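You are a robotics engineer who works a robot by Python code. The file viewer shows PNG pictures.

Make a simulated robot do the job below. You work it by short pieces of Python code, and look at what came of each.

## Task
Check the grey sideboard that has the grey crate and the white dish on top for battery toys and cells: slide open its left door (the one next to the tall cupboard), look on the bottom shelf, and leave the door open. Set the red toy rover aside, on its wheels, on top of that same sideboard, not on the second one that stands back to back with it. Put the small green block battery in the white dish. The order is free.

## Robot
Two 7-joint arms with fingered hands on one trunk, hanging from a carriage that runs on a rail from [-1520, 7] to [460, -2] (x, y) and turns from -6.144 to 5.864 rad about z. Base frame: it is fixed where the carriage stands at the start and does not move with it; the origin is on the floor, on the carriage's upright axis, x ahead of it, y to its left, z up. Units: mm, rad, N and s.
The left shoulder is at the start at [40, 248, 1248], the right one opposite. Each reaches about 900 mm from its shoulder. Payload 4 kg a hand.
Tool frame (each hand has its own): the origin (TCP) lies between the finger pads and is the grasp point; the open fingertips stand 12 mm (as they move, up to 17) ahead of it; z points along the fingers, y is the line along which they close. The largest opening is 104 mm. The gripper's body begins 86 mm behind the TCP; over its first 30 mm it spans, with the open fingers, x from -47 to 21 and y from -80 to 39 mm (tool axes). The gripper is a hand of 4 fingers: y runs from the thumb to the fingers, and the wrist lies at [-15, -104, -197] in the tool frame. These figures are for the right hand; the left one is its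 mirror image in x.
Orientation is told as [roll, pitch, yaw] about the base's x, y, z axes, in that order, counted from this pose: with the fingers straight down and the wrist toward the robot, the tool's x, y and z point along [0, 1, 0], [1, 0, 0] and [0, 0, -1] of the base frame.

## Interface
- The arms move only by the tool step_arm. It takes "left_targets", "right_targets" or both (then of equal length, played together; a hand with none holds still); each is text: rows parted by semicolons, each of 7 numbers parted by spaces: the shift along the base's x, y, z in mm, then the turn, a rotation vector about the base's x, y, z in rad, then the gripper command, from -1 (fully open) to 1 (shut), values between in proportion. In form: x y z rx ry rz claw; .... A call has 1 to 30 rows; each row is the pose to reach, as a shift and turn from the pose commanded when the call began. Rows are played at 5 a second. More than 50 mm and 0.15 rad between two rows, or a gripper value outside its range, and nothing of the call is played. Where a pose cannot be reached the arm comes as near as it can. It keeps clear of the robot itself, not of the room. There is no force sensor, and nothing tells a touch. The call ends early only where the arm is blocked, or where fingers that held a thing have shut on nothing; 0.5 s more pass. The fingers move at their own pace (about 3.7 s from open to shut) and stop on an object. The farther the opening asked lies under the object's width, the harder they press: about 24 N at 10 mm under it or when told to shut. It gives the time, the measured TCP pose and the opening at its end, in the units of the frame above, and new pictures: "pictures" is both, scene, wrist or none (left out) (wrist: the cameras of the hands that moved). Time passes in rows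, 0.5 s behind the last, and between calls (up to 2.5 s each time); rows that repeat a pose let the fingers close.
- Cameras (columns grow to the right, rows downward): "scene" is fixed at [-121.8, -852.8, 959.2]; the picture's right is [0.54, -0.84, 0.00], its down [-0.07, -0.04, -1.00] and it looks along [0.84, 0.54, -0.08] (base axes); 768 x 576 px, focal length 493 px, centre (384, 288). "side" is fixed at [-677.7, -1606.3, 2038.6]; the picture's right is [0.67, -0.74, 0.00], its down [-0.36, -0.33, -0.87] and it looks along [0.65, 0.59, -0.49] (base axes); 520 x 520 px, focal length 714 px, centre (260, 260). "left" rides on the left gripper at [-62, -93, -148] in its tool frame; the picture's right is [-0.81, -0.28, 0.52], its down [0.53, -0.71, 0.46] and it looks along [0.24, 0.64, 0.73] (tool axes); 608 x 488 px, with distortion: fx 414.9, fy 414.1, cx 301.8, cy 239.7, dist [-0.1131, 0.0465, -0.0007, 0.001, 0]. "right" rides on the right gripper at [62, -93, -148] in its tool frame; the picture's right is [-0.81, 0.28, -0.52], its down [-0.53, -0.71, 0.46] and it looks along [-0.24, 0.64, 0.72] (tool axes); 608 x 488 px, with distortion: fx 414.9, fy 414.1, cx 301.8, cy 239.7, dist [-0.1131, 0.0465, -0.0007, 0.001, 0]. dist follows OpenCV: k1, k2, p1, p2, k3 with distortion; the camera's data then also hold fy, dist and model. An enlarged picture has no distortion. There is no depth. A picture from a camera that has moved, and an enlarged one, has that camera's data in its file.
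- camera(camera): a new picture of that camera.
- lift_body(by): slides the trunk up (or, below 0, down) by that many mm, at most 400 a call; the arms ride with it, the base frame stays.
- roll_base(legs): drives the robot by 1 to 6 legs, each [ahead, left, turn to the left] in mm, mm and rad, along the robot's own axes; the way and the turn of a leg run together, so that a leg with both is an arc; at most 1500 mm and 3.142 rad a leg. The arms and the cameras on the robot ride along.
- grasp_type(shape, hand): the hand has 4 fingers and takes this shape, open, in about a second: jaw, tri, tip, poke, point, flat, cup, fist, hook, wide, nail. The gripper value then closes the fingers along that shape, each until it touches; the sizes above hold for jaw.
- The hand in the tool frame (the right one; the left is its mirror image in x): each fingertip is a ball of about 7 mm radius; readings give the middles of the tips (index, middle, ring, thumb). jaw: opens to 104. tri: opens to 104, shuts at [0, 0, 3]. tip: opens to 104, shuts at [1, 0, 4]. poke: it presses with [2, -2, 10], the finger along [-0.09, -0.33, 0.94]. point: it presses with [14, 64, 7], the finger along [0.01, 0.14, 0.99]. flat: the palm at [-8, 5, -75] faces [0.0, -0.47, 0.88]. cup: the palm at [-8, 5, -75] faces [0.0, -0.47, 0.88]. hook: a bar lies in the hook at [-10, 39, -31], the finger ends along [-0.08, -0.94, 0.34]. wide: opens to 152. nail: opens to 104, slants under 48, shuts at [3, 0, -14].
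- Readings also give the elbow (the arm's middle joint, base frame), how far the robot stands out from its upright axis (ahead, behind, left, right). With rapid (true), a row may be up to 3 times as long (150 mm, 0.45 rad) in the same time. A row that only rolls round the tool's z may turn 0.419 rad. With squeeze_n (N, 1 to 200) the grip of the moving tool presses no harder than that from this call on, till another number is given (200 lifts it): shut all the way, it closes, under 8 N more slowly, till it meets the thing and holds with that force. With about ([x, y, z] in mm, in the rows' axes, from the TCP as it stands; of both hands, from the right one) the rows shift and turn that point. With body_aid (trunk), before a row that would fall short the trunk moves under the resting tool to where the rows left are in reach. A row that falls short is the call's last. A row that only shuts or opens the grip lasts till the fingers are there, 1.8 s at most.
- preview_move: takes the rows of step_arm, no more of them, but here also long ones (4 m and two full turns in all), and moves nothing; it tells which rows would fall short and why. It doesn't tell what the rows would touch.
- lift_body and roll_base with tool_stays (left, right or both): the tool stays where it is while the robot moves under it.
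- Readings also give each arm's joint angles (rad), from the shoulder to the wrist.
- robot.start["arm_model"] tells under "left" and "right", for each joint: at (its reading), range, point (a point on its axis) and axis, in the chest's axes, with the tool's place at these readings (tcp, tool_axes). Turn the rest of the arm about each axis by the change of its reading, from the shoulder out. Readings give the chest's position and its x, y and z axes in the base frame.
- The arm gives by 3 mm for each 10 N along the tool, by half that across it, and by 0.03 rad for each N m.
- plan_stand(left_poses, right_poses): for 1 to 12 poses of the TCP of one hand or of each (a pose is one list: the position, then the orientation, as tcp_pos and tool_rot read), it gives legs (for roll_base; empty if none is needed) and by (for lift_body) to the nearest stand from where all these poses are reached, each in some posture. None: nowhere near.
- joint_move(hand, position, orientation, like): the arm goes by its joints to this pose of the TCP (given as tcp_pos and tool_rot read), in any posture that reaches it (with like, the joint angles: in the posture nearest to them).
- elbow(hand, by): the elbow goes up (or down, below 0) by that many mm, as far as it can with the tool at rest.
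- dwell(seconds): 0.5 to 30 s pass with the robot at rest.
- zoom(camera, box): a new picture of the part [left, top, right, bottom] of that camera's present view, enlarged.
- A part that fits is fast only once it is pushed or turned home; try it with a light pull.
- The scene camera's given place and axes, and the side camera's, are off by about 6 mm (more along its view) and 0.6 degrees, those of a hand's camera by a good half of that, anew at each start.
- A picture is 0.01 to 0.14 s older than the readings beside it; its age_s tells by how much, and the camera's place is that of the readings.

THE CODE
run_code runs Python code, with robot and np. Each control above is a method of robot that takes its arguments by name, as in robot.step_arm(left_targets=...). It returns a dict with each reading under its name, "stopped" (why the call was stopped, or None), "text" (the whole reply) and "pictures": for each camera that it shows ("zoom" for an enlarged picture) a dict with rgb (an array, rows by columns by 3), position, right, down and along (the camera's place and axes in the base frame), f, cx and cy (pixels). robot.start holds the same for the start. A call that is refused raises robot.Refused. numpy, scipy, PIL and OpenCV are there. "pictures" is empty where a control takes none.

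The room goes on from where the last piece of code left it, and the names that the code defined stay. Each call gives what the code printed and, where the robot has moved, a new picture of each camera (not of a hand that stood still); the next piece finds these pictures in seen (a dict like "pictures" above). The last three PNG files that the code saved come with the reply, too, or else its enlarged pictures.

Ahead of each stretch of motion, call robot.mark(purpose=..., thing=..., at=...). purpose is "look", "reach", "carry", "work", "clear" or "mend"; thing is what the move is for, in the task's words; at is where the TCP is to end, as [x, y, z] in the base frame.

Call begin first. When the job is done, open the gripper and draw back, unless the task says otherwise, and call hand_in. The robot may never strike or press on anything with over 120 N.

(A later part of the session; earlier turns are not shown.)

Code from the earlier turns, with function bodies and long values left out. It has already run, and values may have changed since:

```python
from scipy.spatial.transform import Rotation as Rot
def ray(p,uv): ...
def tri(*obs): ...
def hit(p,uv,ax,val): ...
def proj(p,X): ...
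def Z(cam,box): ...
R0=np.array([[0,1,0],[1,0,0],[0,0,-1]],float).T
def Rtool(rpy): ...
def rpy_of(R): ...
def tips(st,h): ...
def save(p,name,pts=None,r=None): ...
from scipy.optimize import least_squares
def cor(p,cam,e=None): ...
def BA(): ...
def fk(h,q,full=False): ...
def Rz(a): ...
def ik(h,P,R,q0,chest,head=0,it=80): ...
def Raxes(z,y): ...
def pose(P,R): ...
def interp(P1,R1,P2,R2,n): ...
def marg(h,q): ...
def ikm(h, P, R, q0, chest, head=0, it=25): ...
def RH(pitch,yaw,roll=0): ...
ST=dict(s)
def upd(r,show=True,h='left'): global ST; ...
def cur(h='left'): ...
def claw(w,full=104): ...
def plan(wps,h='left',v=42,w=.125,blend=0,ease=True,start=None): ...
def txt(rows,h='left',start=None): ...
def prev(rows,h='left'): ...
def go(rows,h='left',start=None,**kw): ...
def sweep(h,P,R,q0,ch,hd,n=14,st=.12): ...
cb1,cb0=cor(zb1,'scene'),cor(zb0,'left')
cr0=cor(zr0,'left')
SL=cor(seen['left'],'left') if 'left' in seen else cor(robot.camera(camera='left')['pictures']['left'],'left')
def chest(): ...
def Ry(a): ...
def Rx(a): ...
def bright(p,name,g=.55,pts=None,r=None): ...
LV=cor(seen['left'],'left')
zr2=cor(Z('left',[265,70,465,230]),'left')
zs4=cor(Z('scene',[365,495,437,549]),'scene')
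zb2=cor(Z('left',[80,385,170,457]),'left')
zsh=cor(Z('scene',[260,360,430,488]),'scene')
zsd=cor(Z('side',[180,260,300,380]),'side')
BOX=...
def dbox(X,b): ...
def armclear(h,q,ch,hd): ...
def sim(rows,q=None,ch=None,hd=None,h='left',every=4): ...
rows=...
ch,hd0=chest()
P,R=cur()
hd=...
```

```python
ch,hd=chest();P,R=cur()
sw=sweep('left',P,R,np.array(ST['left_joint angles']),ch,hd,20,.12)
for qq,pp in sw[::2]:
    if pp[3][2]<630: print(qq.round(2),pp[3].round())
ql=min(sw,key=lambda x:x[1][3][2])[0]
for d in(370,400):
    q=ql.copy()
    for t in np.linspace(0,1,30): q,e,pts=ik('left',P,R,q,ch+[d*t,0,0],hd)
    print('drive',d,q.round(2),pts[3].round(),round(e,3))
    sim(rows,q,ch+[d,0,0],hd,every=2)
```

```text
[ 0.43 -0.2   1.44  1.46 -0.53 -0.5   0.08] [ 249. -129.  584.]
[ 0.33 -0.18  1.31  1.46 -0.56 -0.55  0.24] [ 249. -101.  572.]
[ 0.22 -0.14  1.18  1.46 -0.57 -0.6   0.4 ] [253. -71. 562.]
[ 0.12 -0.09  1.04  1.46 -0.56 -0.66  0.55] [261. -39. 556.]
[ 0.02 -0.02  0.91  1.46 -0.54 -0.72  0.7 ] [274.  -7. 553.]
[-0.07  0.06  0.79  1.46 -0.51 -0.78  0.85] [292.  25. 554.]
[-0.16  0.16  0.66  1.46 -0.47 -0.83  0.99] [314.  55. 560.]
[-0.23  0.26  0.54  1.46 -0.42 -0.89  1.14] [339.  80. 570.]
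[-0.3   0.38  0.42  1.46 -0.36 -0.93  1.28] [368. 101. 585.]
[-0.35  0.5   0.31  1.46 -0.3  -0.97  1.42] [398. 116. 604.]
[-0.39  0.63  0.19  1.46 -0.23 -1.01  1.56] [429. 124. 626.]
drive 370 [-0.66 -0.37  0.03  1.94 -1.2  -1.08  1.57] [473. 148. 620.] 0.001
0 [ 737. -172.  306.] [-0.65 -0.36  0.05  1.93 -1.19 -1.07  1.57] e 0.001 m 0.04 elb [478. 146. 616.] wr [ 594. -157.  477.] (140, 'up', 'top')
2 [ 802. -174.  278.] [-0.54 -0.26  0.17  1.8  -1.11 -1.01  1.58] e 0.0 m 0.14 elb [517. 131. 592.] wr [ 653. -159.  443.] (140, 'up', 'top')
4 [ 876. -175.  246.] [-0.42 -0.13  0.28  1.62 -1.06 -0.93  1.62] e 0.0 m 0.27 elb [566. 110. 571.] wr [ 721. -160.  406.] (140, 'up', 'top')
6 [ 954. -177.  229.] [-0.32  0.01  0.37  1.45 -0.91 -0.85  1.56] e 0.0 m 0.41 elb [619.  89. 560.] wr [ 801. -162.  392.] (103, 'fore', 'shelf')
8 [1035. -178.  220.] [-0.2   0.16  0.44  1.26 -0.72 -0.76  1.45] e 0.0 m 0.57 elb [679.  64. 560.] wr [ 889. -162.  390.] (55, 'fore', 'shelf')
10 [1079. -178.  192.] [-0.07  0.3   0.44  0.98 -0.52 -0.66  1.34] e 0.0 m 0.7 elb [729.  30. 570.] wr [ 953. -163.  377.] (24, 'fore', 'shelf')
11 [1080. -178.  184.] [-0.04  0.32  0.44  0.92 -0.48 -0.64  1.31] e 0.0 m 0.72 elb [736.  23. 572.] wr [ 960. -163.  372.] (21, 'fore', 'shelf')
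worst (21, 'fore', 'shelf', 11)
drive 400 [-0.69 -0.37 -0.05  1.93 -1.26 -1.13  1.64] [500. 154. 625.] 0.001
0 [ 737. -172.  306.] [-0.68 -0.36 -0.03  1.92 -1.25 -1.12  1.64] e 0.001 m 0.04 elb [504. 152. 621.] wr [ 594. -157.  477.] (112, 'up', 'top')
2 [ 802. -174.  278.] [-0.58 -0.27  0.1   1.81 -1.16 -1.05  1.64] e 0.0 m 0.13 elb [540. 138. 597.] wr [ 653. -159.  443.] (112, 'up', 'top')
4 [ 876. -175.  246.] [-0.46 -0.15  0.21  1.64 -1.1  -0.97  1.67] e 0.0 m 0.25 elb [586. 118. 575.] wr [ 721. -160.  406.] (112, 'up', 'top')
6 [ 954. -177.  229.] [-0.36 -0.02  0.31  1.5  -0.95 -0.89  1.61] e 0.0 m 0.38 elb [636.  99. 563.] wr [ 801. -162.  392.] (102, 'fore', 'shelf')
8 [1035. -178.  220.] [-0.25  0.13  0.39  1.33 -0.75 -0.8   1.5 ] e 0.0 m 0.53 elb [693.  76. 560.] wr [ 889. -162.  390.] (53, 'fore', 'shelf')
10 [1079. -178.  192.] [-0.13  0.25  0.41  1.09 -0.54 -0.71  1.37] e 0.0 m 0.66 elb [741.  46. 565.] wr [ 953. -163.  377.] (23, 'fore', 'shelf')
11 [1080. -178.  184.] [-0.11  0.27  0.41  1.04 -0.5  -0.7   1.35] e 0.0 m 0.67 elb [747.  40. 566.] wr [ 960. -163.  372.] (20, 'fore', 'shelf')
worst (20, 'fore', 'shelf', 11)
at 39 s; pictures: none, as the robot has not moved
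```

```python
robot.mark(purpose='reach',thing='red toy rover',at=[1080,-178,184])
rows=plan([([695,-178,242],Ry(-.2)@R0,claw(72))])
r=go(rows)
ch,hd=chest();P,R=cur()
sw=sweep('left',P,R,np.array(ST['left_joint angles']),ch,hd,30,.08)
ql,pl=min(sw,key=lambda x:x[1][3][2]);print(ql,pl[3])
r=upd(robot.elbow(hand='left',by=float(pl[3][2]-ST['left_elbow'][2]-3)))
q=np.array(ST['left_joint angles'])
print([armclear('left',q,ch+[d,0,0],hd) for d in(200,250,300,350)])
rows=plan([([1080,-178,215],Ry(-.1)@R0,None),([1080,-178,184],Ry(-.07)@R0,None)],start=(P+[350,0,0],R),v=15)
sim(rows,q,ch+[350,0,0],hd,every=1)
```

```text
stopped: None | t 40.0
   left_tcp_pos [692.2, -176.5, 240.2]
   left_tool_rot [0.0, -0.199, -0.002]
   left_gripper_width 68.9
   left_fingertips [[-5.5, 43.2, 3.9], [11.5, 43.1, 3.4], [27.5, 44.5, -0.2], [0.4, -39.4, 3.1]]
   left_joint angles [-0.286, 0.531, 0.08, 1.272, -0.393, -0.916, 1.693]
   left_elbow [403.4, 100.1, 604.0]
   robot x, y, heading [2.5, 0.2, -1.358]
   chest position [0.7, 0.8, 877.4]
   trunk travel left (down, up) [0.0, 763.0]
[-0.018 -0.017  0.825  1.277 -0.722 -0.608  0.998] [271.475   3.225 552.292]
stopped: None | t 41.3
   left_tcp_pos [693.1, -177.4, 241.3]
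   left_tool_rot [-0.005, -0.195, 0.005]
   left_gripper_width 71.2
   left_fingertips [[-5.5, 43.2, 3.9], [11.5, 43.1, 3.4], [27.5, 44.5, -0.2], [0.2, -44.0, 3.1]]
   left_joint angles [-0.154, 0.155, 0.553, 1.274, -0.621, -0.742, 1.253]
   left_elbow [312.5, 51.0, 558.9]
   robot x, y, heading [2.5, 0.2, -1.358]
   chest position [0.6, 0.6, 876.9]
   trunk travel left (down, up) [0.0, 763.0]
[(122, 'fore', 'shelf'), (85, 'fore', 'shelf'), (58, 'fore', 'shelf'), (37, 'fore', 'shelf')]
0 [1045. -177.  238.] [-0.15  0.16  0.55  1.26 -0.62 -0.73  1.25] e 0.0 m 0.56 elb [664.  50. 560.] wr [ 905. -161.  412.] (37, 'fore', 'shelf')
1 [1053. -177.  233.] [-0.13  0.19  0.55  1.21 -0.58 -0.72  1.23] e 0.0 m 0.59 elb [674.  45. 561.] wr [ 916. -162.  410.] (33, 'fore', 'shelf')
2 [1063. -177.  226.] [-0.1   0.23  0.55  1.15 -0.53 -0.71  1.2 ] e 0.0 m 0.63 elb [687.  38. 564.] wr [ 932. -162.  406.] (27, 'fore', 'shelf')
3 [1074. -178.  219.] [-0.06  0.26  0.55  1.07 -0.48 -0.69  1.17] e 0.0 m 0.67 elb [701.  29. 567.] wr [ 947. -163.  403.] (21, 'fore', 'shelf')
4 [1080. -178.  209.] [-0.03  0.29  0.55  0.99 -0.46 -0.66  1.17] e 0.0 m 0.69 elb [712.  20. 571.] wr [ 957. -163.  396.] (19, 'fore', 'shelf')
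5 [1080. -178.  197.] [ 0.    0.3   0.54  0.91 -0.48 -0.62  1.18] e 0.0 m 0.71 elb [717.  12. 573.] wr [ 960. -163.  385.] (22, 'fore', 'shelf')
6 [1080. -178.  187.] [ 0.03  0.32  0.54  0.85 -0.49 -0.59  1.2 ] e 0.0 m 0.72 elb [722.   4. 575.] wr [ 961. -163.  376.] (23, 'fore', 'shelf')
7 [1080. -178.  184.] [ 0.04  0.32  0.54  0.82 -0.5  -0.58  1.21] e 0.0 m 0.72 elb [724.   2. 576.] wr [ 962. -163.  374.] (23, 'fore', 'shelf')
worst (19, 'fore', 'shelf', 4)
at 41 s; pictures: scene, left, side
```

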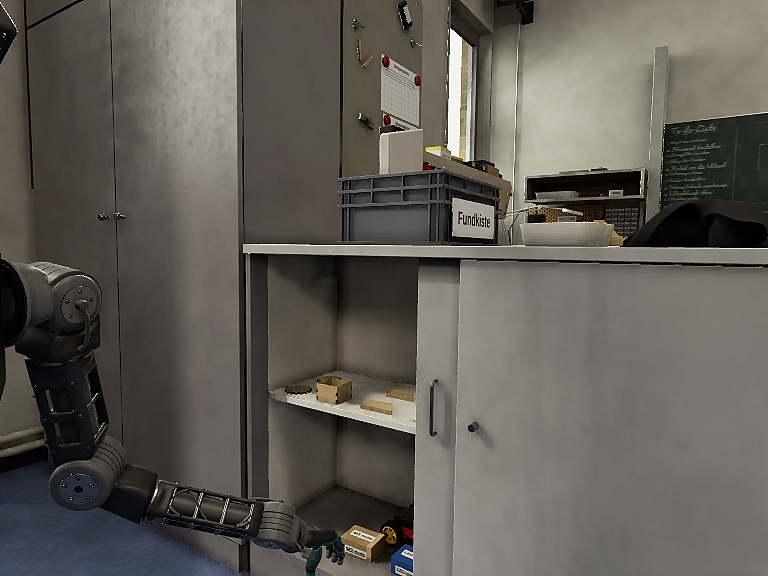

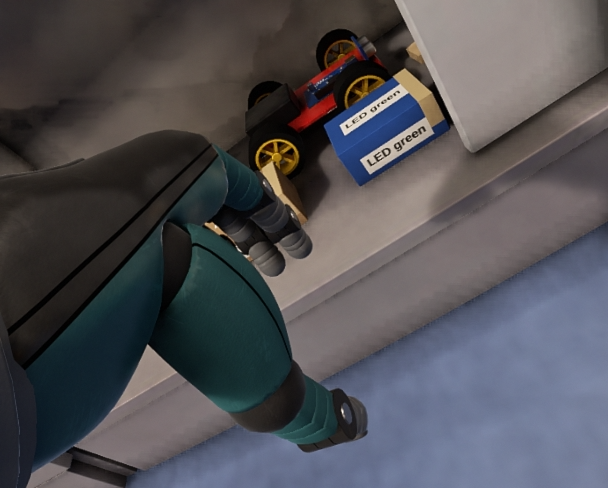

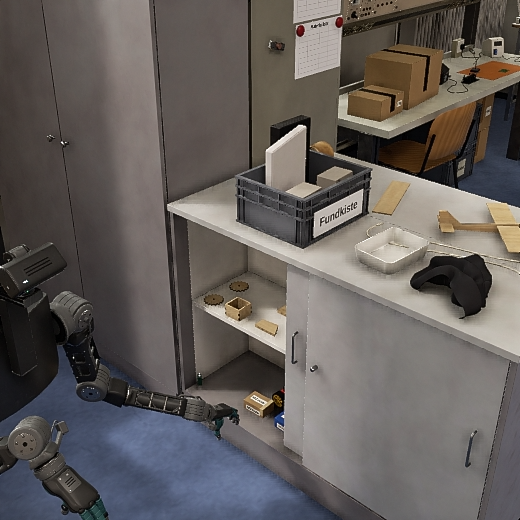

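```python
def armpts(h='left'):
    ch,hd=chest();p,r,pts,axs=fk(h,np.array(ST[h+'_joint angles']),True);return pts@Rz(hd).T+ch
pts=armpts();d=pts[4]-pts[5];d/=np.linalg.norm(d)
X=pts[5]+np.outer(np.linspace(0,300,6),d)
save(cor(Z('scene',[90,380,350,575]),'scene'),'a.png',X,45);save(cor(Z('side',[70,320,250,500]),'side'),'b.png',X,45)
zr3=cor(Z('left',[220,20,440,196]),'left');bright(zr3,'c.png')
```

```text
at 41 s; pictures: a.png, b.png, c.png
```

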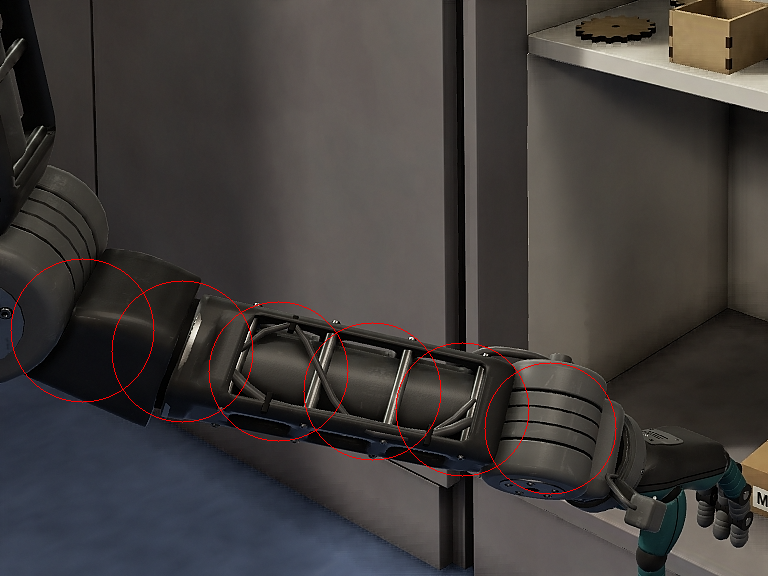

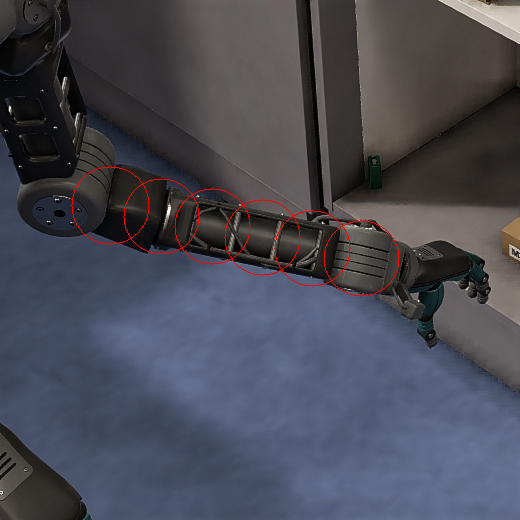

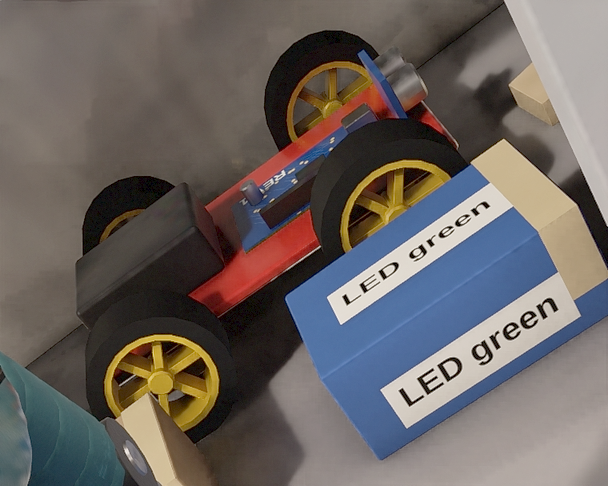

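```python
def leg(d,turn=0):
    hd=ST['robot x, y, heading'][2];v=Rz(-hd)@np.array([d,-0.0045*d,0]);return [float(v[0]),float(v[1]),turn]
r=upd(robot.roll_base(legs=[leg(345)]));print(r['text'][-120:])
zr4=cor(Z('left',[200,130,608,457]),'left');bright(zr4,'c.png')
save(Z('scene',[260,380,460,530]),'a.png')
```

```text
stopped: None | t 44.2
   left_tcp_pos [1036.5, -187.3, 240.5]
   left_tool_rot [-0.004, -0.195, -0.005]
   left_gripper_width 71.2
   left_fingertips [[-5.5, 43.2, 3.9], [11.5, 43.1, 3.4], [27.5, 44.5, -0.2], [0.2, -44.0, 3.1]]
   left_joint angles [-0.155, 0.155, 0.552, 1.276, -0.621, -0.744, 1.255]
   left_elbow [657.7, 43.9, 560.0]
   robot x, y, heading [347.4, 0.7, -1.365]
   chest position [347.1, -0.5, 877.6]
   trunk travel left (down, up) [1.0, 764.0]
position: [347.1, -0.5, 877.6]
chest axes: [[0.201, -0.9796, -0.0003], [0.9796, 0.201, -0.0004], [0.0005, -0.0002, 1.0]]
at 44 s; pictures: scene, right, left, side, c.png, a.png
```

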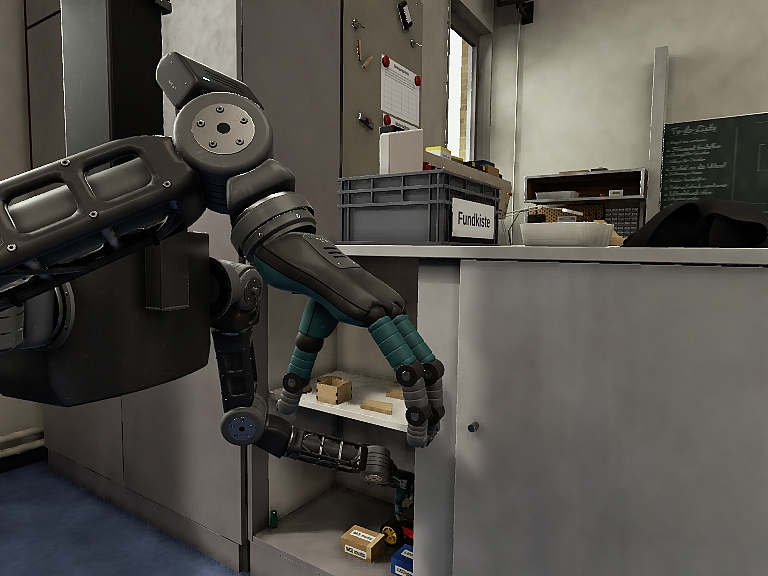

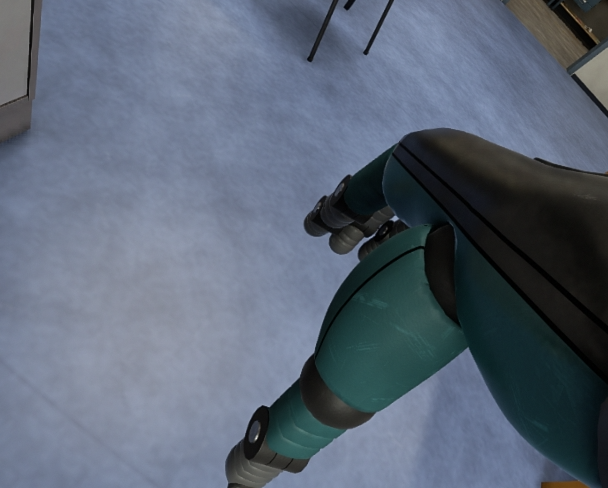

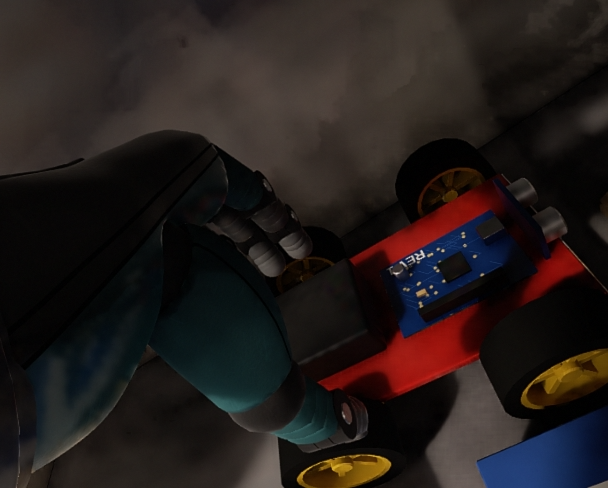

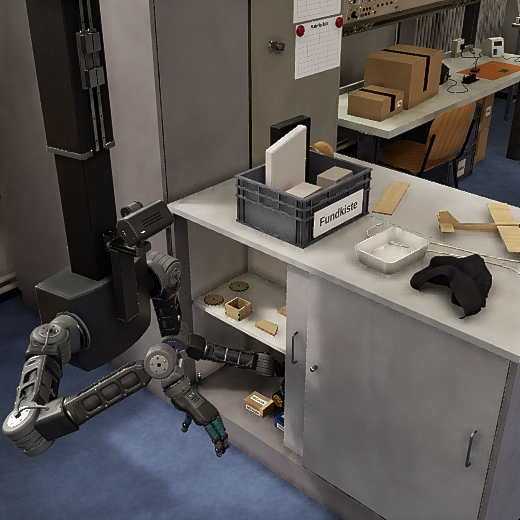

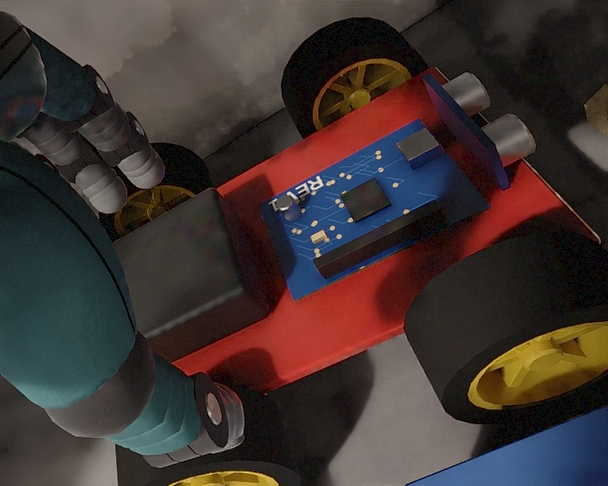

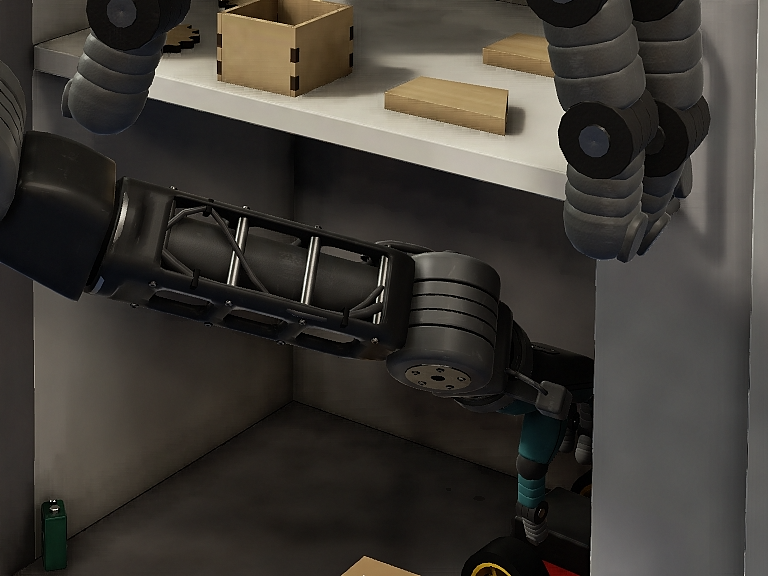

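```python
C={'boxTFR':[(zr4,(214,189)),(zr2,(184,200)),(zr3,(185,183))],
'boxTNR':[(zr4,(245,291)),(zr2,(207,260)),(zr3,(194,222)),(zs4,(520,291))],
'boxBNR':[(zr4,(271,316)),(zr2,(233,298)),(zr3,(224,268)),(zs4,(519,380))],
'hubFF':[(zr4,(361,98)),(zr2,(340,117)),(zr3,(332,108))],
'sensTF':[(zr4,(424,77)),(zr2,(380,67)),(zr3,(359,53))],
'sensTN':[(zr4,(499,155)),(zr2,(433,138)),(zr3,(393,93))],
'plateFN':[(zr4,(600,241)),(zr2,(498,179)),(zr3,(457,144))],
'pcbNL':[(zr4,(296,300)),(zr2,(258,281)),(zr3,(245,251))],
'ledTBL':[(zr4,(405,484)),(zr2,(319,353)),(zr3,(285,297)),(zs4,(434,521))]}
for n,o in C.items(): print(n,*tri(*o))
for z in(192,): print([hit(zr4,u,2,z).round(1) for u in((214,189),(114,243),(245,291),(146,338))])
for z in(166,168): print([hit(zr4,u,2,z).round(1) for u in((217,187),(436,68),(600,241),(270,390),(404,331),(271,316),(172,362))])
zr5=cor(Z('left',[240,200,440,360]),'left');bright(zr5,'c.png',.45)
```

```text
boxTFR [1112.185 -198.135  189.827] [1.0, 0.4, 0.7]
boxTNR [1051.763 -195.691  192.358] [0.9, 0.6, 1.5, 1.3]
boxBNR [1054.603 -194.528  166.703] [1.1, 1.5, 1.0, 2.0]
hubFF [1135.875 -275.89   166.443] [1.5, 1.0, 0.7]
sensTF [1098.771 -295.77   192.658] [0.8, 0.0, 0.8]
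sensTN [1055.674 -295.385  181.01 ] [2.7, 5.1, 3.3]
plateFN [1022.902 -303.564  163.416] [1.0, 0.3, 0.6]
pcbNL [1055.348 -206.734  167.493] [1.0, 0.2, 0.9]
ledTBL [ 979.429 -213.745  172.63 ] [1.6, 0.6, 1.2, 2.2]
[array([1109.4, -199.7,  192. ]), array([1114.6, -143.6,  192. ]), array([1052.5, -196.3,  192. ]), array([1056.4, -150.8,  192. ])]
[array([1137.6, -194.7,  166. ]), array([1127.2, -310.7,  166. ]), array([1021.7, -303.8,  166. ]), array([1027.6, -184.3,  166. ]), array([1024.5, -237.5,  166. ]), array([1055.2, -195.4,  166. ]), array([1058.8, -147. ,  166. ])]
[array([1135.4, -195.3,  168. ]), array([1125.1, -310.1,  168. ]), array([1020.7, -303.3,  168. ]), array([1026.5, -184.9,  168. ]), array([1023.4, -237.5,  168. ]), array([1053.8, -195.9,  168. ]), array([1057.4, -148. ,  168. ])]
at 44 s; pictures: c.png
```

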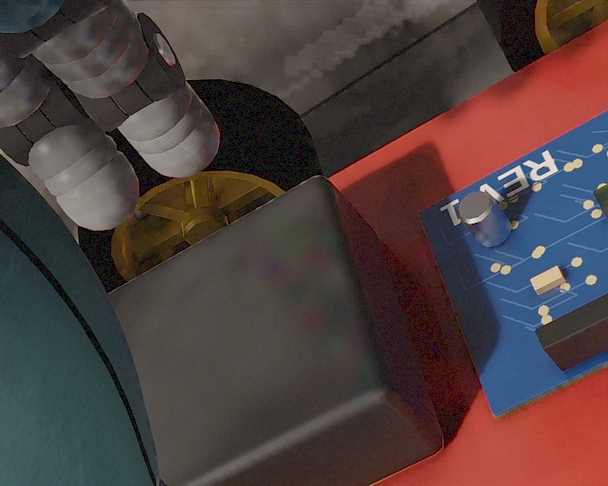

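```python
Rg=Rz(-.065)@Rx(-.08)@Ry(-.04)@R0
Pg=np.array([1083,-183,181.5])
rows=plan([(Pg+[0,0,30],Rg,claw(66))],v=18,w=.06)
sim(rows,every=2)
r=go(rows)
zr6=cor(Z('left',[200,170,480,394+70]),'left')
case=np.array([[1053.5,-196,191.5],[1111.5,-199.5,191.5],[1053.5,-196,166.5]])
bright(zr6,'c.png',.45,np.vstack([case,tips(ST,'left')]),1)
print(tips(ST,'left'))
save(Z('scene',[290,400,450,560]),'a.png')
```

```text
0 [1039. -187.  239.] [-0.15  0.17  0.55  1.26 -0.6  -0.73  1.25] e 0.0 m 0.57 elb [662.  45. 560.] wr [ 901. -169.  413.] (37, 'fore', 'shelf')
2 [1060. -185.  226.] [-0.13  0.25  0.55  1.15 -0.42 -0.67  1.15] e 0.0 m 0.65 elb [689.  42. 566.] wr [ 934. -158.  409.] (24, 'fore', 'shelf')
4 [1080. -183.  213.] [-0.09  0.34  0.53  1.01 -0.23 -0.6   1.05] e 0.0 m 0.75 elb [720.  35. 576.] wr [ 968. -147.  403.] (7, 'fore', 'shelf')
5 [1083. -183.  212.] [-0.08  0.36  0.53  0.99 -0.2  -0.59  1.03] e 0.001 m 0.76 elb [725.  34. 578.] wr [ 973. -145.  403.] (5, 'fore', 'shelf')
worst (5, 'fore', 'shelf', 5)
stopped: None | t 45.9
   left_tcp_pos [1085.8, -182.8, 210.8]
   left_tool_rot [-0.077, -0.046, -0.059]
   left_gripper_width 66.0
   left_fingertips [[-6.6, 39.5, 5.0], [11.2, 40.4, 4.1], [28.0, 40.7, -0.7], [-1.0, -41.8, 2.5]]
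   left_joint angles [-0.089, 0.375, 0.503, 0.981, -0.195, -0.585, 1.061]
   left_elbow [729.2, 36.2, 579.3]
   robot x, y, heading [347.5, 0.7, -1.365]
   chest position [348.7, -1.5, 878.1]
   trunk travel left (down, up) [1.0, 764.0]
[[1124.984 -192.092  208.144]
 [1126.954 -174.361  207.714]
 [1128.102 -157.279  211.217]
 [1044.158 -181.532  206.465]]
at 46 s; pictures: scene, left, side, c.png, a.png
```

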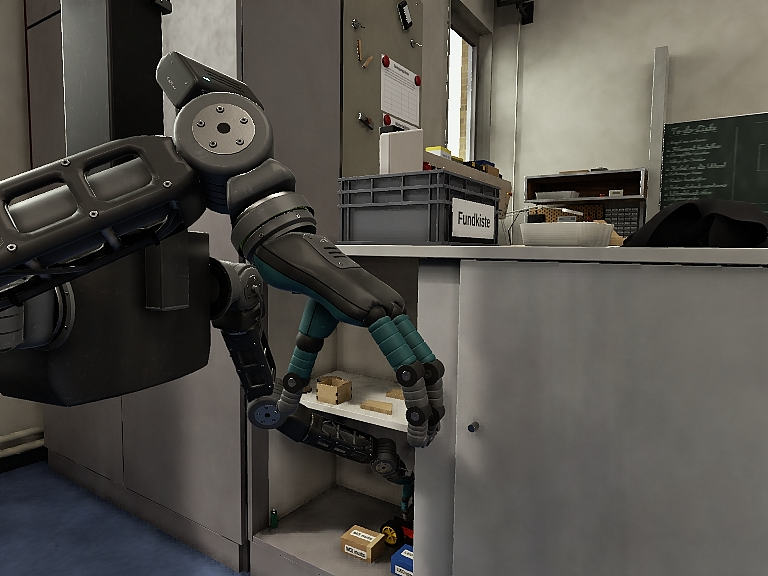

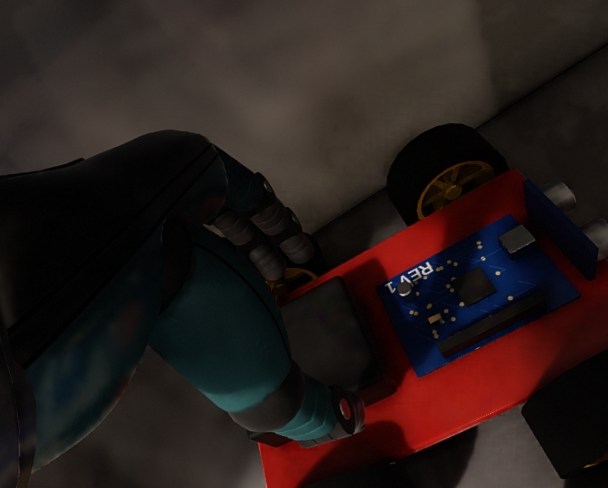

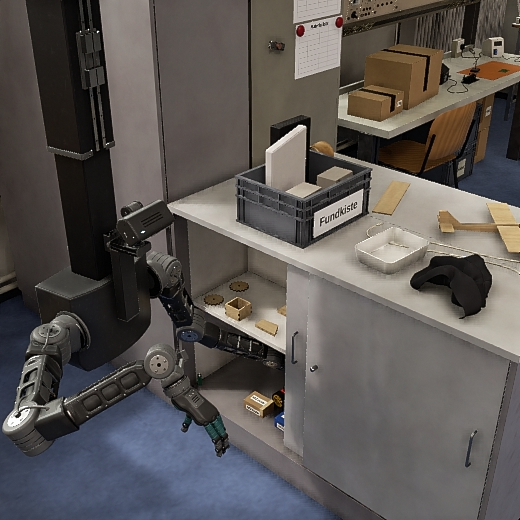

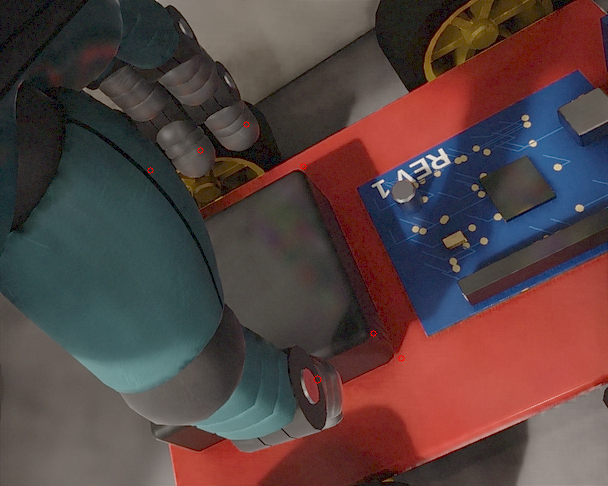

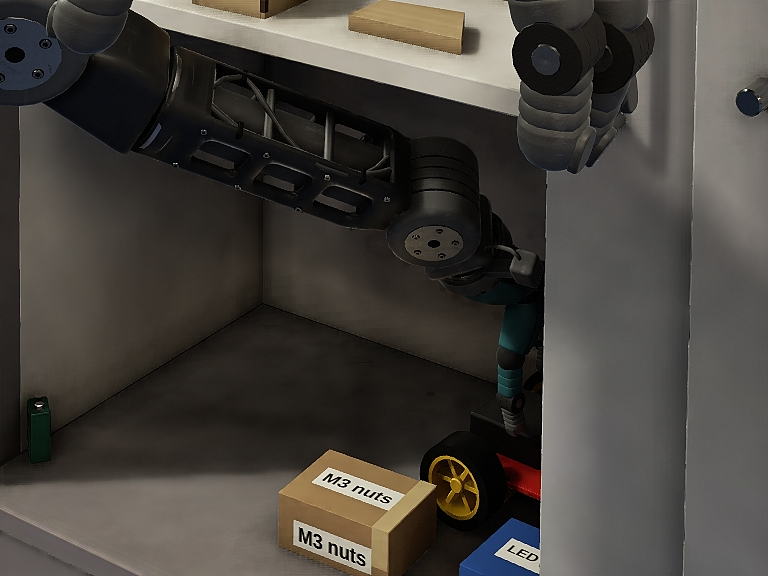

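```python
P,R=cur()
for n,u,z in(('TFR',(300,169),191),('TF',(207,216),191),('BNR',(395,358),166.5),('BN',(345,385),166.5),('BNL',(200,451),166.5)):
    X=hit(zr6,u,2,z);print(n,X.round(1),(Rz(.062)@(X-P)).round(1))
print([(Rz(.062)@(t-P)).round(1) for t in tips(ST,'left')])
Pg=P+[-1.5,1,-28.5]
ROV=np.array([[x,y,z] for x in(-80,80) for y in(-125,68) for z in(-52,13)])@Rz(-.062).T+Pg
ROVt=(ROV-Pg)@R
rowsD=plan([(Pg,R,None)],v=10)
q=sim(rowsD,every=2)
R1=Ry(-.1)@R;R2=Ry(-.26)@R
rowsU=plan([(Pg+[0,0,22],R1,1),(Pg+[-12,25,75],R2,1),(Pg+[-70,50,90],R2,1),([700,-110,275],Ry(-.2)@R,1)],start=(Pg,R),v=25,w=.06,blend=.7)
sim(rowsU,q,every=1)
for Pp,Rp,g in rowsU:
    X=ROVt@Rp.T+Pp;print(X[0].round(),X[2].round(),X[:,0].max().round())
```

```text
TFR [1111.5 -198.3  191. ] [ 26.6 -13.9 -19.8]
TF [1115.3 -163.2  191. ] [ 28.3  21.4 -19.8]
BNR [1054.3 -194.3  166.5] [-30.7 -13.4 -44.3]
BN [1054.5 -177.5  166.5] [-31.5   3.3 -44.3]
BNL [1058.4 -127.   166.5] [-30.8  54.  -44.3]
[array([39.7, -6.8, -2.7]), array([40.6, 11. , -3.1]), array([40.6, 28.1,  0.4]), array([-41.6,  -1.3,  -4.3])]
0 [1086. -183.  208.] [-0.08  0.37  0.5   0.96 -0.21 -0.57  1.07] e 0.0 m 0.77 elb [730.  33. 580.] wr [ 974. -146.  399.] (4, 'fore', 'shelf')
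2 [1085. -182.  192.] [-0.04  0.37  0.5   0.86 -0.26 -0.51  1.1 ] e 0.0 m 0.78 elb [733.  20. 581.] wr [ 973. -145.  382.] (10, 'fore', 'shelf')
4 [1084. -182.  182.] [-0.01  0.38  0.5   0.8  -0.29 -0.47  1.12] e 0.0 m 0.76 elb [736.  12. 582.] wr [ 973. -145.  373.] (14, 'fore', 'shelf')
worst (4, 'fore', 'shelf', 0)
0 [1084. -182.  186.] [-0.02  0.37  0.51  0.83 -0.32 -0.48  1.14] e 0.001 m 0.77 elb [732.  15. 580.] wr [ 970. -145.  374.] (15, 'fore', 'shelf')
1 [1084. -182.  195.] [-0.05  0.34  0.53  0.9  -0.4  -0.49  1.19] e 0.0 m 0.74 elb [722.  22. 576.] wr [ 962. -145.  379.] (21, 'fore', 'shelf')
2 [1083. -178.  210.] [-0.1   0.29  0.55  1.01 -0.49 -0.51  1.24] e 0.0 m 0.7 elb [706.  35. 571.] wr [ 950. -142.  387.] (26, 'fore', 'shelf')
3 [1079. -170.  229.] [-0.16  0.25  0.58  1.13 -0.56 -0.54  1.27] e 0.0 m 0.65 elb [688.  53. 567.] wr [ 936. -133.  398.] (30, 'fore', 'shelf')
4 [1074. -161.  248.] [-0.22  0.2   0.6   1.25 -0.63 -0.55  1.3 ] e 0.0 m 0.6 elb [671.  68. 566.] wr [ 921. -124.  408.] (31, 'fore', 'shelf')
5 [1060. -152.  260.] [-0.27  0.15  0.61  1.35 -0.67 -0.57  1.31] e 0.0 m 0.55 elb [652.  83. 565.] wr [ 903. -115.  416.] (34, 'fore', 'shelf')
6 [1038. -142.  266.] [-0.33  0.1   0.61  1.44 -0.67 -0.59  1.31] e 0.0 m 0.5 elb [632.  98. 566.] wr [ 882. -105.  422.] (39, 'fore', 'shelf')
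7 [1016. -134.  271.] [-0.38  0.05  0.6   1.52 -0.69 -0.6   1.31] e 0.0 m 0.45 elb [613. 111. 569.] wr [860. -97. 427.] (44, 'fore', 'shelf')
8 [ 992. -130.  272.] [-0.42 -0.01  0.59  1.59 -0.71 -0.61  1.32] e 0.0 m 0.39 elb [593. 118. 571.] wr [836. -93. 429.] (52, 'fore', 'shelf')
9 [ 968. -129.  273.] [-0.45 -0.06  0.58  1.64 -0.75 -0.62  1.33] e 0.0 m 0.34 elb [573. 123. 574.] wr [813. -92. 430.] (66, 'fore', 'shelf')
10 [ 944. -127.  273.] [-0.47 -0.12  0.56  1.69 -0.8  -0.62  1.34] e 0.0 m 0.28 elb [553. 127. 578.] wr [789. -90. 430.] (83, 'fore', 'shelf')
11 [ 919. -125.  273.] [-0.5  -0.18  0.55  1.73 -0.84 -0.62  1.36] e 0.0 m 0.22 elb [533. 129. 583.] wr [766. -88. 431.] (101, 'fore', 'shelf')
12 [ 895. -124.  273.] [-0.53 -0.24  0.53  1.76 -0.9  -0.62  1.38] e 0.0 m 0.17 elb [513. 132. 589.] wr [742. -87. 432.] (121, 'fore', 'shelf')
13 [ 870. -122.  274.] [-0.55 -0.29  0.51  1.8  -0.95 -0.61  1.41] e 0.0 m 0.11 elb [493. 133. 596.] wr [718. -85. 433.] (142, 'fore', 'shelf')
14 [ 846. -120.  274.] [-0.58 -0.35  0.49  1.82 -1.02 -0.6   1.44] e 0.0 m 0.05 elb [474. 133. 604.] wr [695. -83. 434.] (160, 'up', 'top')
15 [ 822. -118.  274.] [-0.63 -0.37  0.43  1.84 -1.08 -0.63  1.51] e 0.0 m 0.03 elb [465. 142. 613.] wr [671. -82. 435.] (160, 'up', 'top')
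16 [ 797. -117.  274.] [-0.68 -0.37  0.35  1.86 -1.14 -0.67  1.59] e 0.0 m 0.03 elb [461. 155. 622.] wr [647. -80. 436.] (160, 'up', 'top')
17 [ 773. -115.  274.] [-0.73 -0.37  0.28  1.87 -1.2  -0.71  1.66] e 0.0 m 0.03 elb [456. 165. 630.] wr [624. -78. 437.] (160, 'up', 'top')
18 [ 749. -113.  275.] [-0.77 -0.37  0.21  1.88 -1.25 -0.75  1.73] e 0.0 m 0.03 elb [452. 173. 638.] wr [600. -77. 438.] (160, 'up', 'top')
19 [ 724. -112.  275.] [-0.81 -0.37  0.14  1.88 -1.3  -0.79  1.79] e 0.001 m 0.03 elb [449. 181. 646.] wr [577. -75. 439.] (160, 'up', 'top')
20 [ 706. -110.  275.] [-0.83 -0.37  0.09  1.88 -1.34 -0.82  1.83] e 0.0 m 0.03 elb [446. 185. 651.] wr [559. -74. 439.] (160, 'up', 'top')
21 [ 700. -110.  275.] [-0.84 -0.37  0.08  1.88 -1.35 -0.83  1.85] e 0.0 m 0.03 elb [446. 187. 653.] wr [553. -73. 440.] (160, 'up', 'top')
worst (15, 'fore', 'shelf', 0)
[ 997. -302.  132.] [1009. -109.  132.] 1169.0
[1000. -302.  138.] [1012. -109.  139.] 1171.0
[1002. -298.  149.] [1014. -106.  150.] 1172.0
[1001. -290.  163.] [1013.  -97.  165.] 1170.0
[1000. -281.  178.] [1012.  -88.  180.] 1167.0
[ 988. -271.  188.] [1000.  -79.  191.] 1154.0
[ 967. -262.  193.] [978. -69. 196.] 1133.0
[ 945. -254.  198.] [956. -61. 201.] 1111.0
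[ 921. -250.  200.] [932. -57. 203.] 1087.0
[ 896. -248.  201.] [908. -56. 204.] 1062.0
[ 871. -247.  201.] [883. -54. 204.] 1038.0
[ 847. -245.  202.] [858. -52. 205.] 1013.0
[ 822. -243.  202.] [834. -51. 205.] 989.0
[ 797. -242.  203.] [809. -49. 206.] 964.0
[ 773. -240.  203.] [784. -47. 206.] 940.0
[ 748. -238.  204.] [760. -46. 206.] 915.0
[ 723. -237.  204.] [735. -44. 207.] 891.0
[ 699. -235.  205.] [710. -42. 207.] 866.0
[ 674. -233.  206.] [686. -41. 208.] 842.0
[ 649. -231.  206.] [661. -39. 209.] 817.0
[ 631. -230.  206.] [642. -38. 209.] 799.0
[ 624. -230.  207.] [636. -37. 209.] 793.0
at 46 s; pictures: none, as the robot has not moved
```

```python
Pg=P+[-1.2,1,-29.5]
rowsD=plan([(Pg,R,None)],v=11)
r=go(rowsD+[(Pg,R,1.0)])
print(tips(ST,'left'))
zr7=cor(Z('left',[200,120,608,488]),'left');bright(zr7,'c.png',.45)
save(Z('scene',[350,480,450,555]),'a.png')
```

```text
stopped: None | t 48.5
   left_tcp_pos [1083.9, -182.1, 181.6]
   left_tool_rot [-0.076, -0.041, -0.064]
   left_gripper_width 50.8
   left_fingertips [[-6.1, 35.1, 4.3], [10.9, 36.0, 3.8], [28.9, 36.4, -0.3], [0.2, -33.8, 2.3]]
   left_joint angles [-0.003, 0.38, 0.499, 0.792, -0.279, -0.469, 1.11]
   left_elbow [736.5, 11.5, 580.5]
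   robot x, y, heading [347.5, 0.7, -1.365]
   chest position [348.9, -1.6, 878.1]
   trunk travel left (down, up) [1.0, 764.0]
[[1118.645 -190.749  179.217]
 [1120.662 -173.854  178.463]
 [1122.117 -155.651  181.198]
 [1050.294 -179.921  177.908]]
at 49 s; pictures: scene, left, side, c.png, a.png
```

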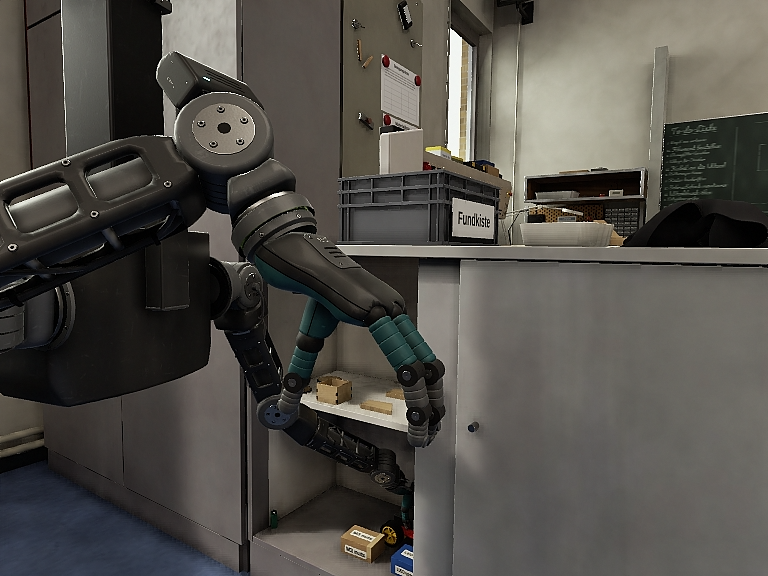

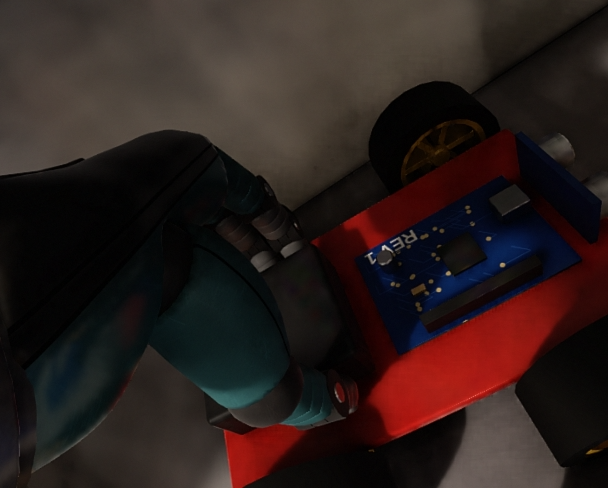

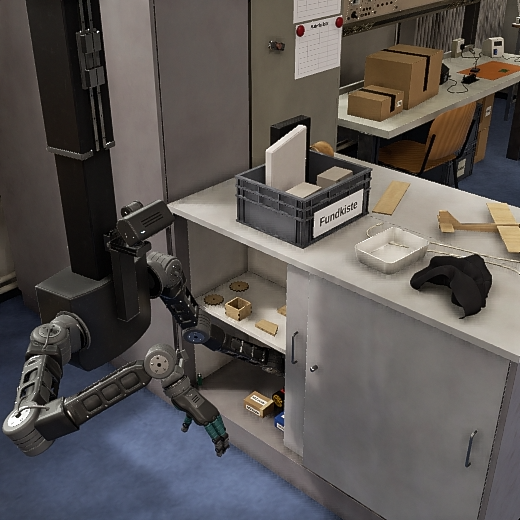

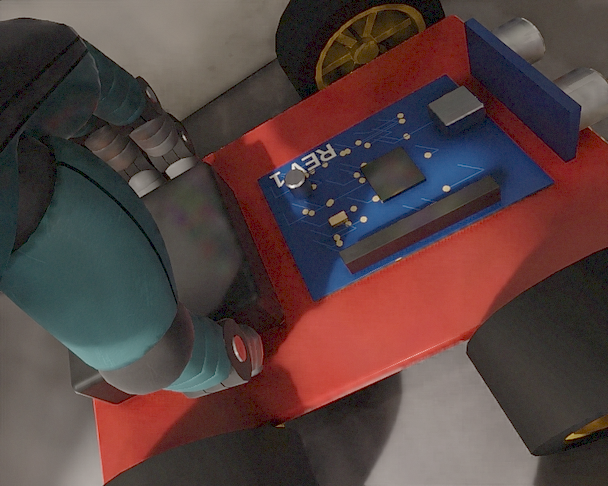

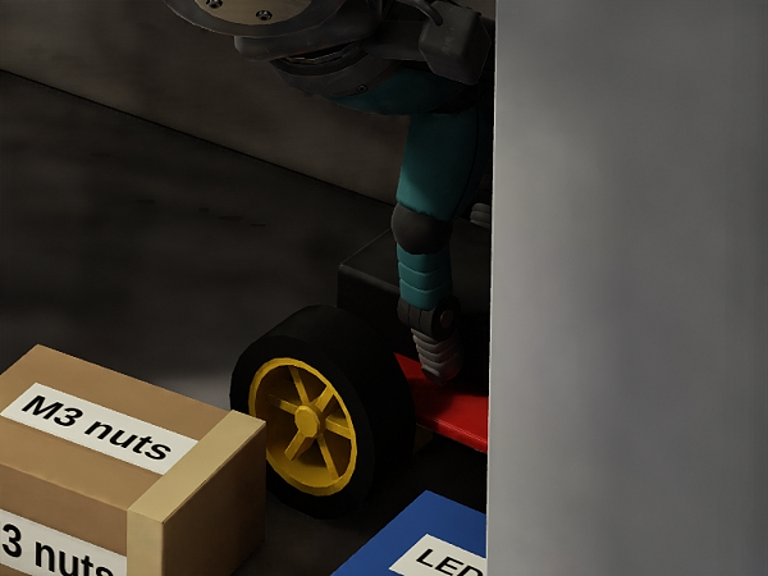

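```python
Pg,Rg=cur()
ROV=np.array([[x,y,z] for x in(-80,80) for y in(-128,68) for z in(-52,13)])@Rz(-.062).T+Pg
ROVt=(ROV-Pg)@Rg
robot.mark(purpose='carry',thing='red toy rover',at=[970,115,1022])
rows=plan([(Pg+[0,0,26],Ry(-.1)@Rg,1)],v=12,w=.05)
r=go(rows)
zr8=cor(Z('left',[200,120,608,488]),'left');bright(zr8,'c.png',.45)
save(Z('scene',[350,480,450,555]),'a.png')
```

```text
stopped: None | t 50.8
   left_tcp_pos [1083.0, -180.9, 207.3]
   left_tool_rot [-0.071, -0.14, -0.066]
   left_gripper_width 49.3
   left_fingertips [[-4.6, 35.5, 4.3], [10.5, 34.7, 3.9], [27.8, 34.9, 0.2], [0.2, -33.8, 2.3]]
   left_joint angles [-0.08, 0.311, 0.548, 0.981, -0.438, -0.513, 1.192]
   left_elbow [711.9, 28.7, 573.4]
   robot x, y, heading [347.5, 0.7, -1.365]
   chest position [346.8, -1.0, 877.2]
   trunk travel left (down, up) [1.0, 764.0]
at 51 s; pictures: scene, left, side, c.png, a.png
```

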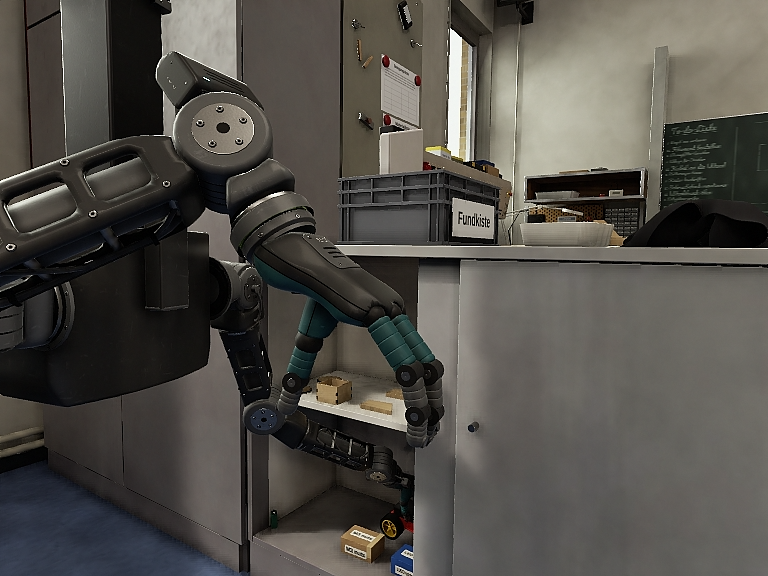

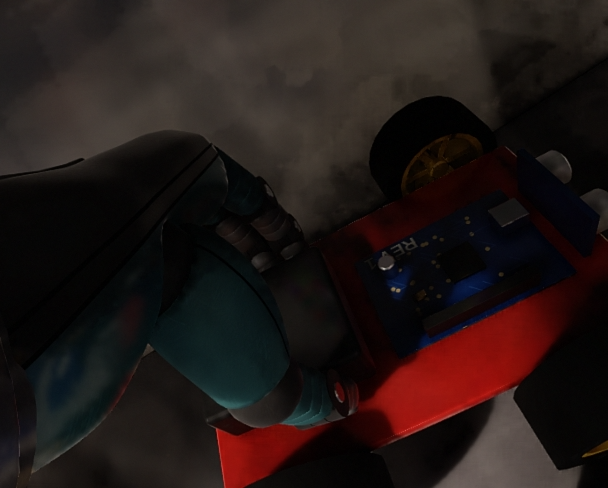

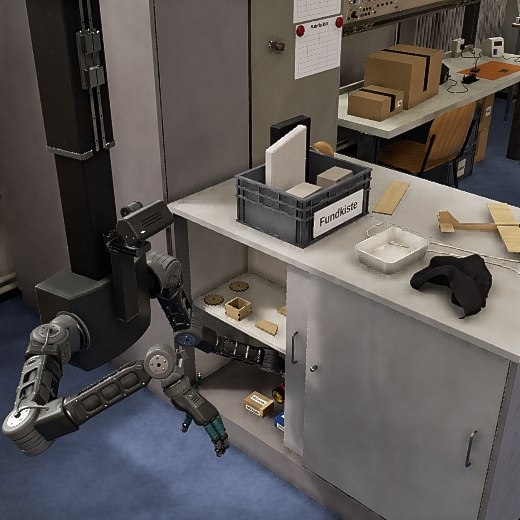

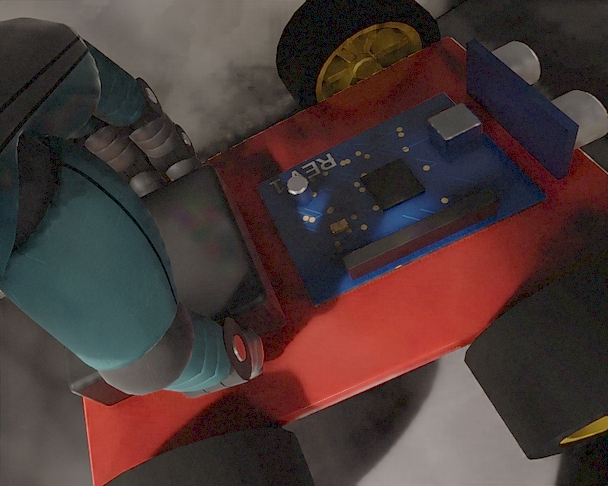

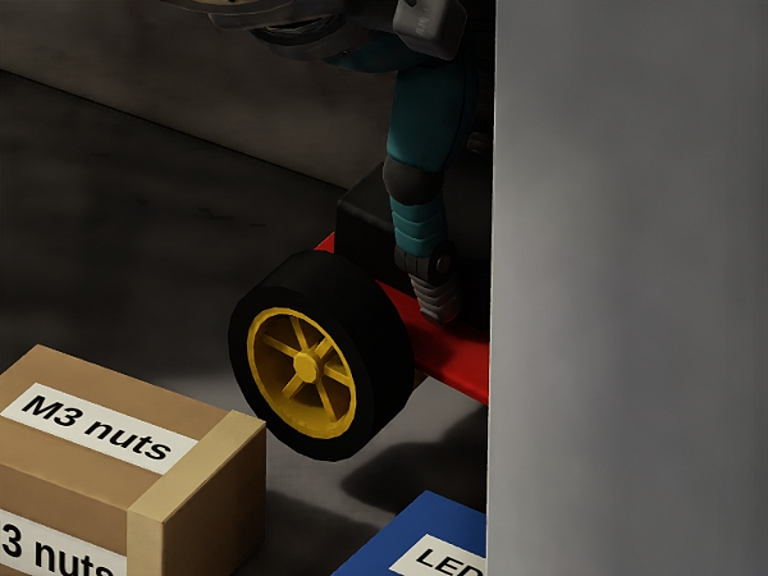

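```python
F7=[((259,178),168.5),((449,75),168.5),((552,184),168.5),((314,299),168.5),((447,189),168.5),((428,156),168.5),((400,117),168.5),((305,213),168.5),((459,15),166.5),((94,399),166.5),((204,159),166.5)]
F8=[(260,183),(446,92),(544,201),(314,304),(444,201),(427,170),(400,131),(305,219),(453,37),(83,397),(208,160)]
RP=np.array([hit(zr7,u,2,z) for u,z in F7])[:-1];F8=np.array(F8[:-1],float)
def fitpose(pic,uv,idx=None):
    P,R=cur();X=(RP if idx is None else RP[idx])-Pg
    x0=np.r_[P,Rot.from_matrix(R@Rg.T).as_rotvec()]
    o=least_squares(lambda x:(proj(pic,Rot.from_rotvec(x[3:]).apply(X)+x[:3])-uv).ravel(),x0,x_scale=[1,1,1,.01,.01,.01])
    Rr=Rot.from_rotvec(o.x[3:]).as_matrix()
    print('shift vs hand',o.x[:3]-P,'rot vs hand',Rot.from_matrix(Rr@(R@Rg.T).T).as_rotvec(),'abs rot',o.x[3:],'rms',np.sqrt(np.mean(o.fun**2)).round(2))
    return o.x[:3],Rr
WH=np.array([[1003,-148,162],[1165,-158,162],[996,-268,162],[1158,-278,162]],float)
t,Rr=fitpose(zr8,F8);print(((WH-Pg)@Rr.T+t-[0,0,32.5]).round(1))
```

```text
shift vs hand [-1.014  0.102 -0.057] rot vs hand [ 0.096 -0.022  0.018] abs rot [ 0.095 -0.12   0.011] rms 0.89
[[1003.4 -145.4  148.8]
 [1164.4 -154.5  167.4]
 [ 998.5 -264.9  136.7]
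 [1159.5 -274.   155.3]]
at 51 s; pictures: none, as the robot has not moved
```

```python
R2=Rx(-.1)@Ry(-.24)@Rg
rows=plan([(Pg+[-8,22,70],R2,1),(Pg+[-25,45,90],R2,1)],v=20,w=.06,blend=.6)
q=np.array(ST['left_joint angles']);ch,hd=chest()
def worst(rows):
    q=np.array(ST['left_joint angles']);ch,hd=chest();w=(999,);em=0
    for P,R,g in rows:
        q,e,pts=ik('left',P,R,q,ch,hd);w=min(w,armclear('left',q,ch,hd));em=max(em,e)
    print('clear',w,'err',round(em,3));return w[0]
if worst(rows)>10:
    r=go(rows)
    zr9=cor(Z('left',[200,120,608,488]),'left');bright(zr9,'c.png',.45)
    save(Z('scene',[310,440,450,560]),'a.png')
```

```text
clear (25, 'fore', 'shelf') err 0.0
stopped: None | t 52.6
   left_tcp_pos [1058.3, -140.0, 272.0]
   left_tool_rot [-0.165, -0.284, -0.036]
   left_gripper_width 49.0
   left_fingertips [[-4.6, 35.5, 4.3], [10.5, 34.7, 3.9], [27.8, 34.9, 0.2], [0.7, -33.8, 3.8]]
   left_joint angles [-0.387, 0.211, 0.572, 1.415, -0.529, -0.538, 1.389]
   left_elbow [661.8, 116.5, 577.5]
   robot x, y, heading [347.5, 0.7, -1.365]
   chest position [347.2, -2.3, 876.1]
   trunk travel left (down, up) [1.0, 764.0]
at 53 s; pictures: scene, left, side, c.png, a.png
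```

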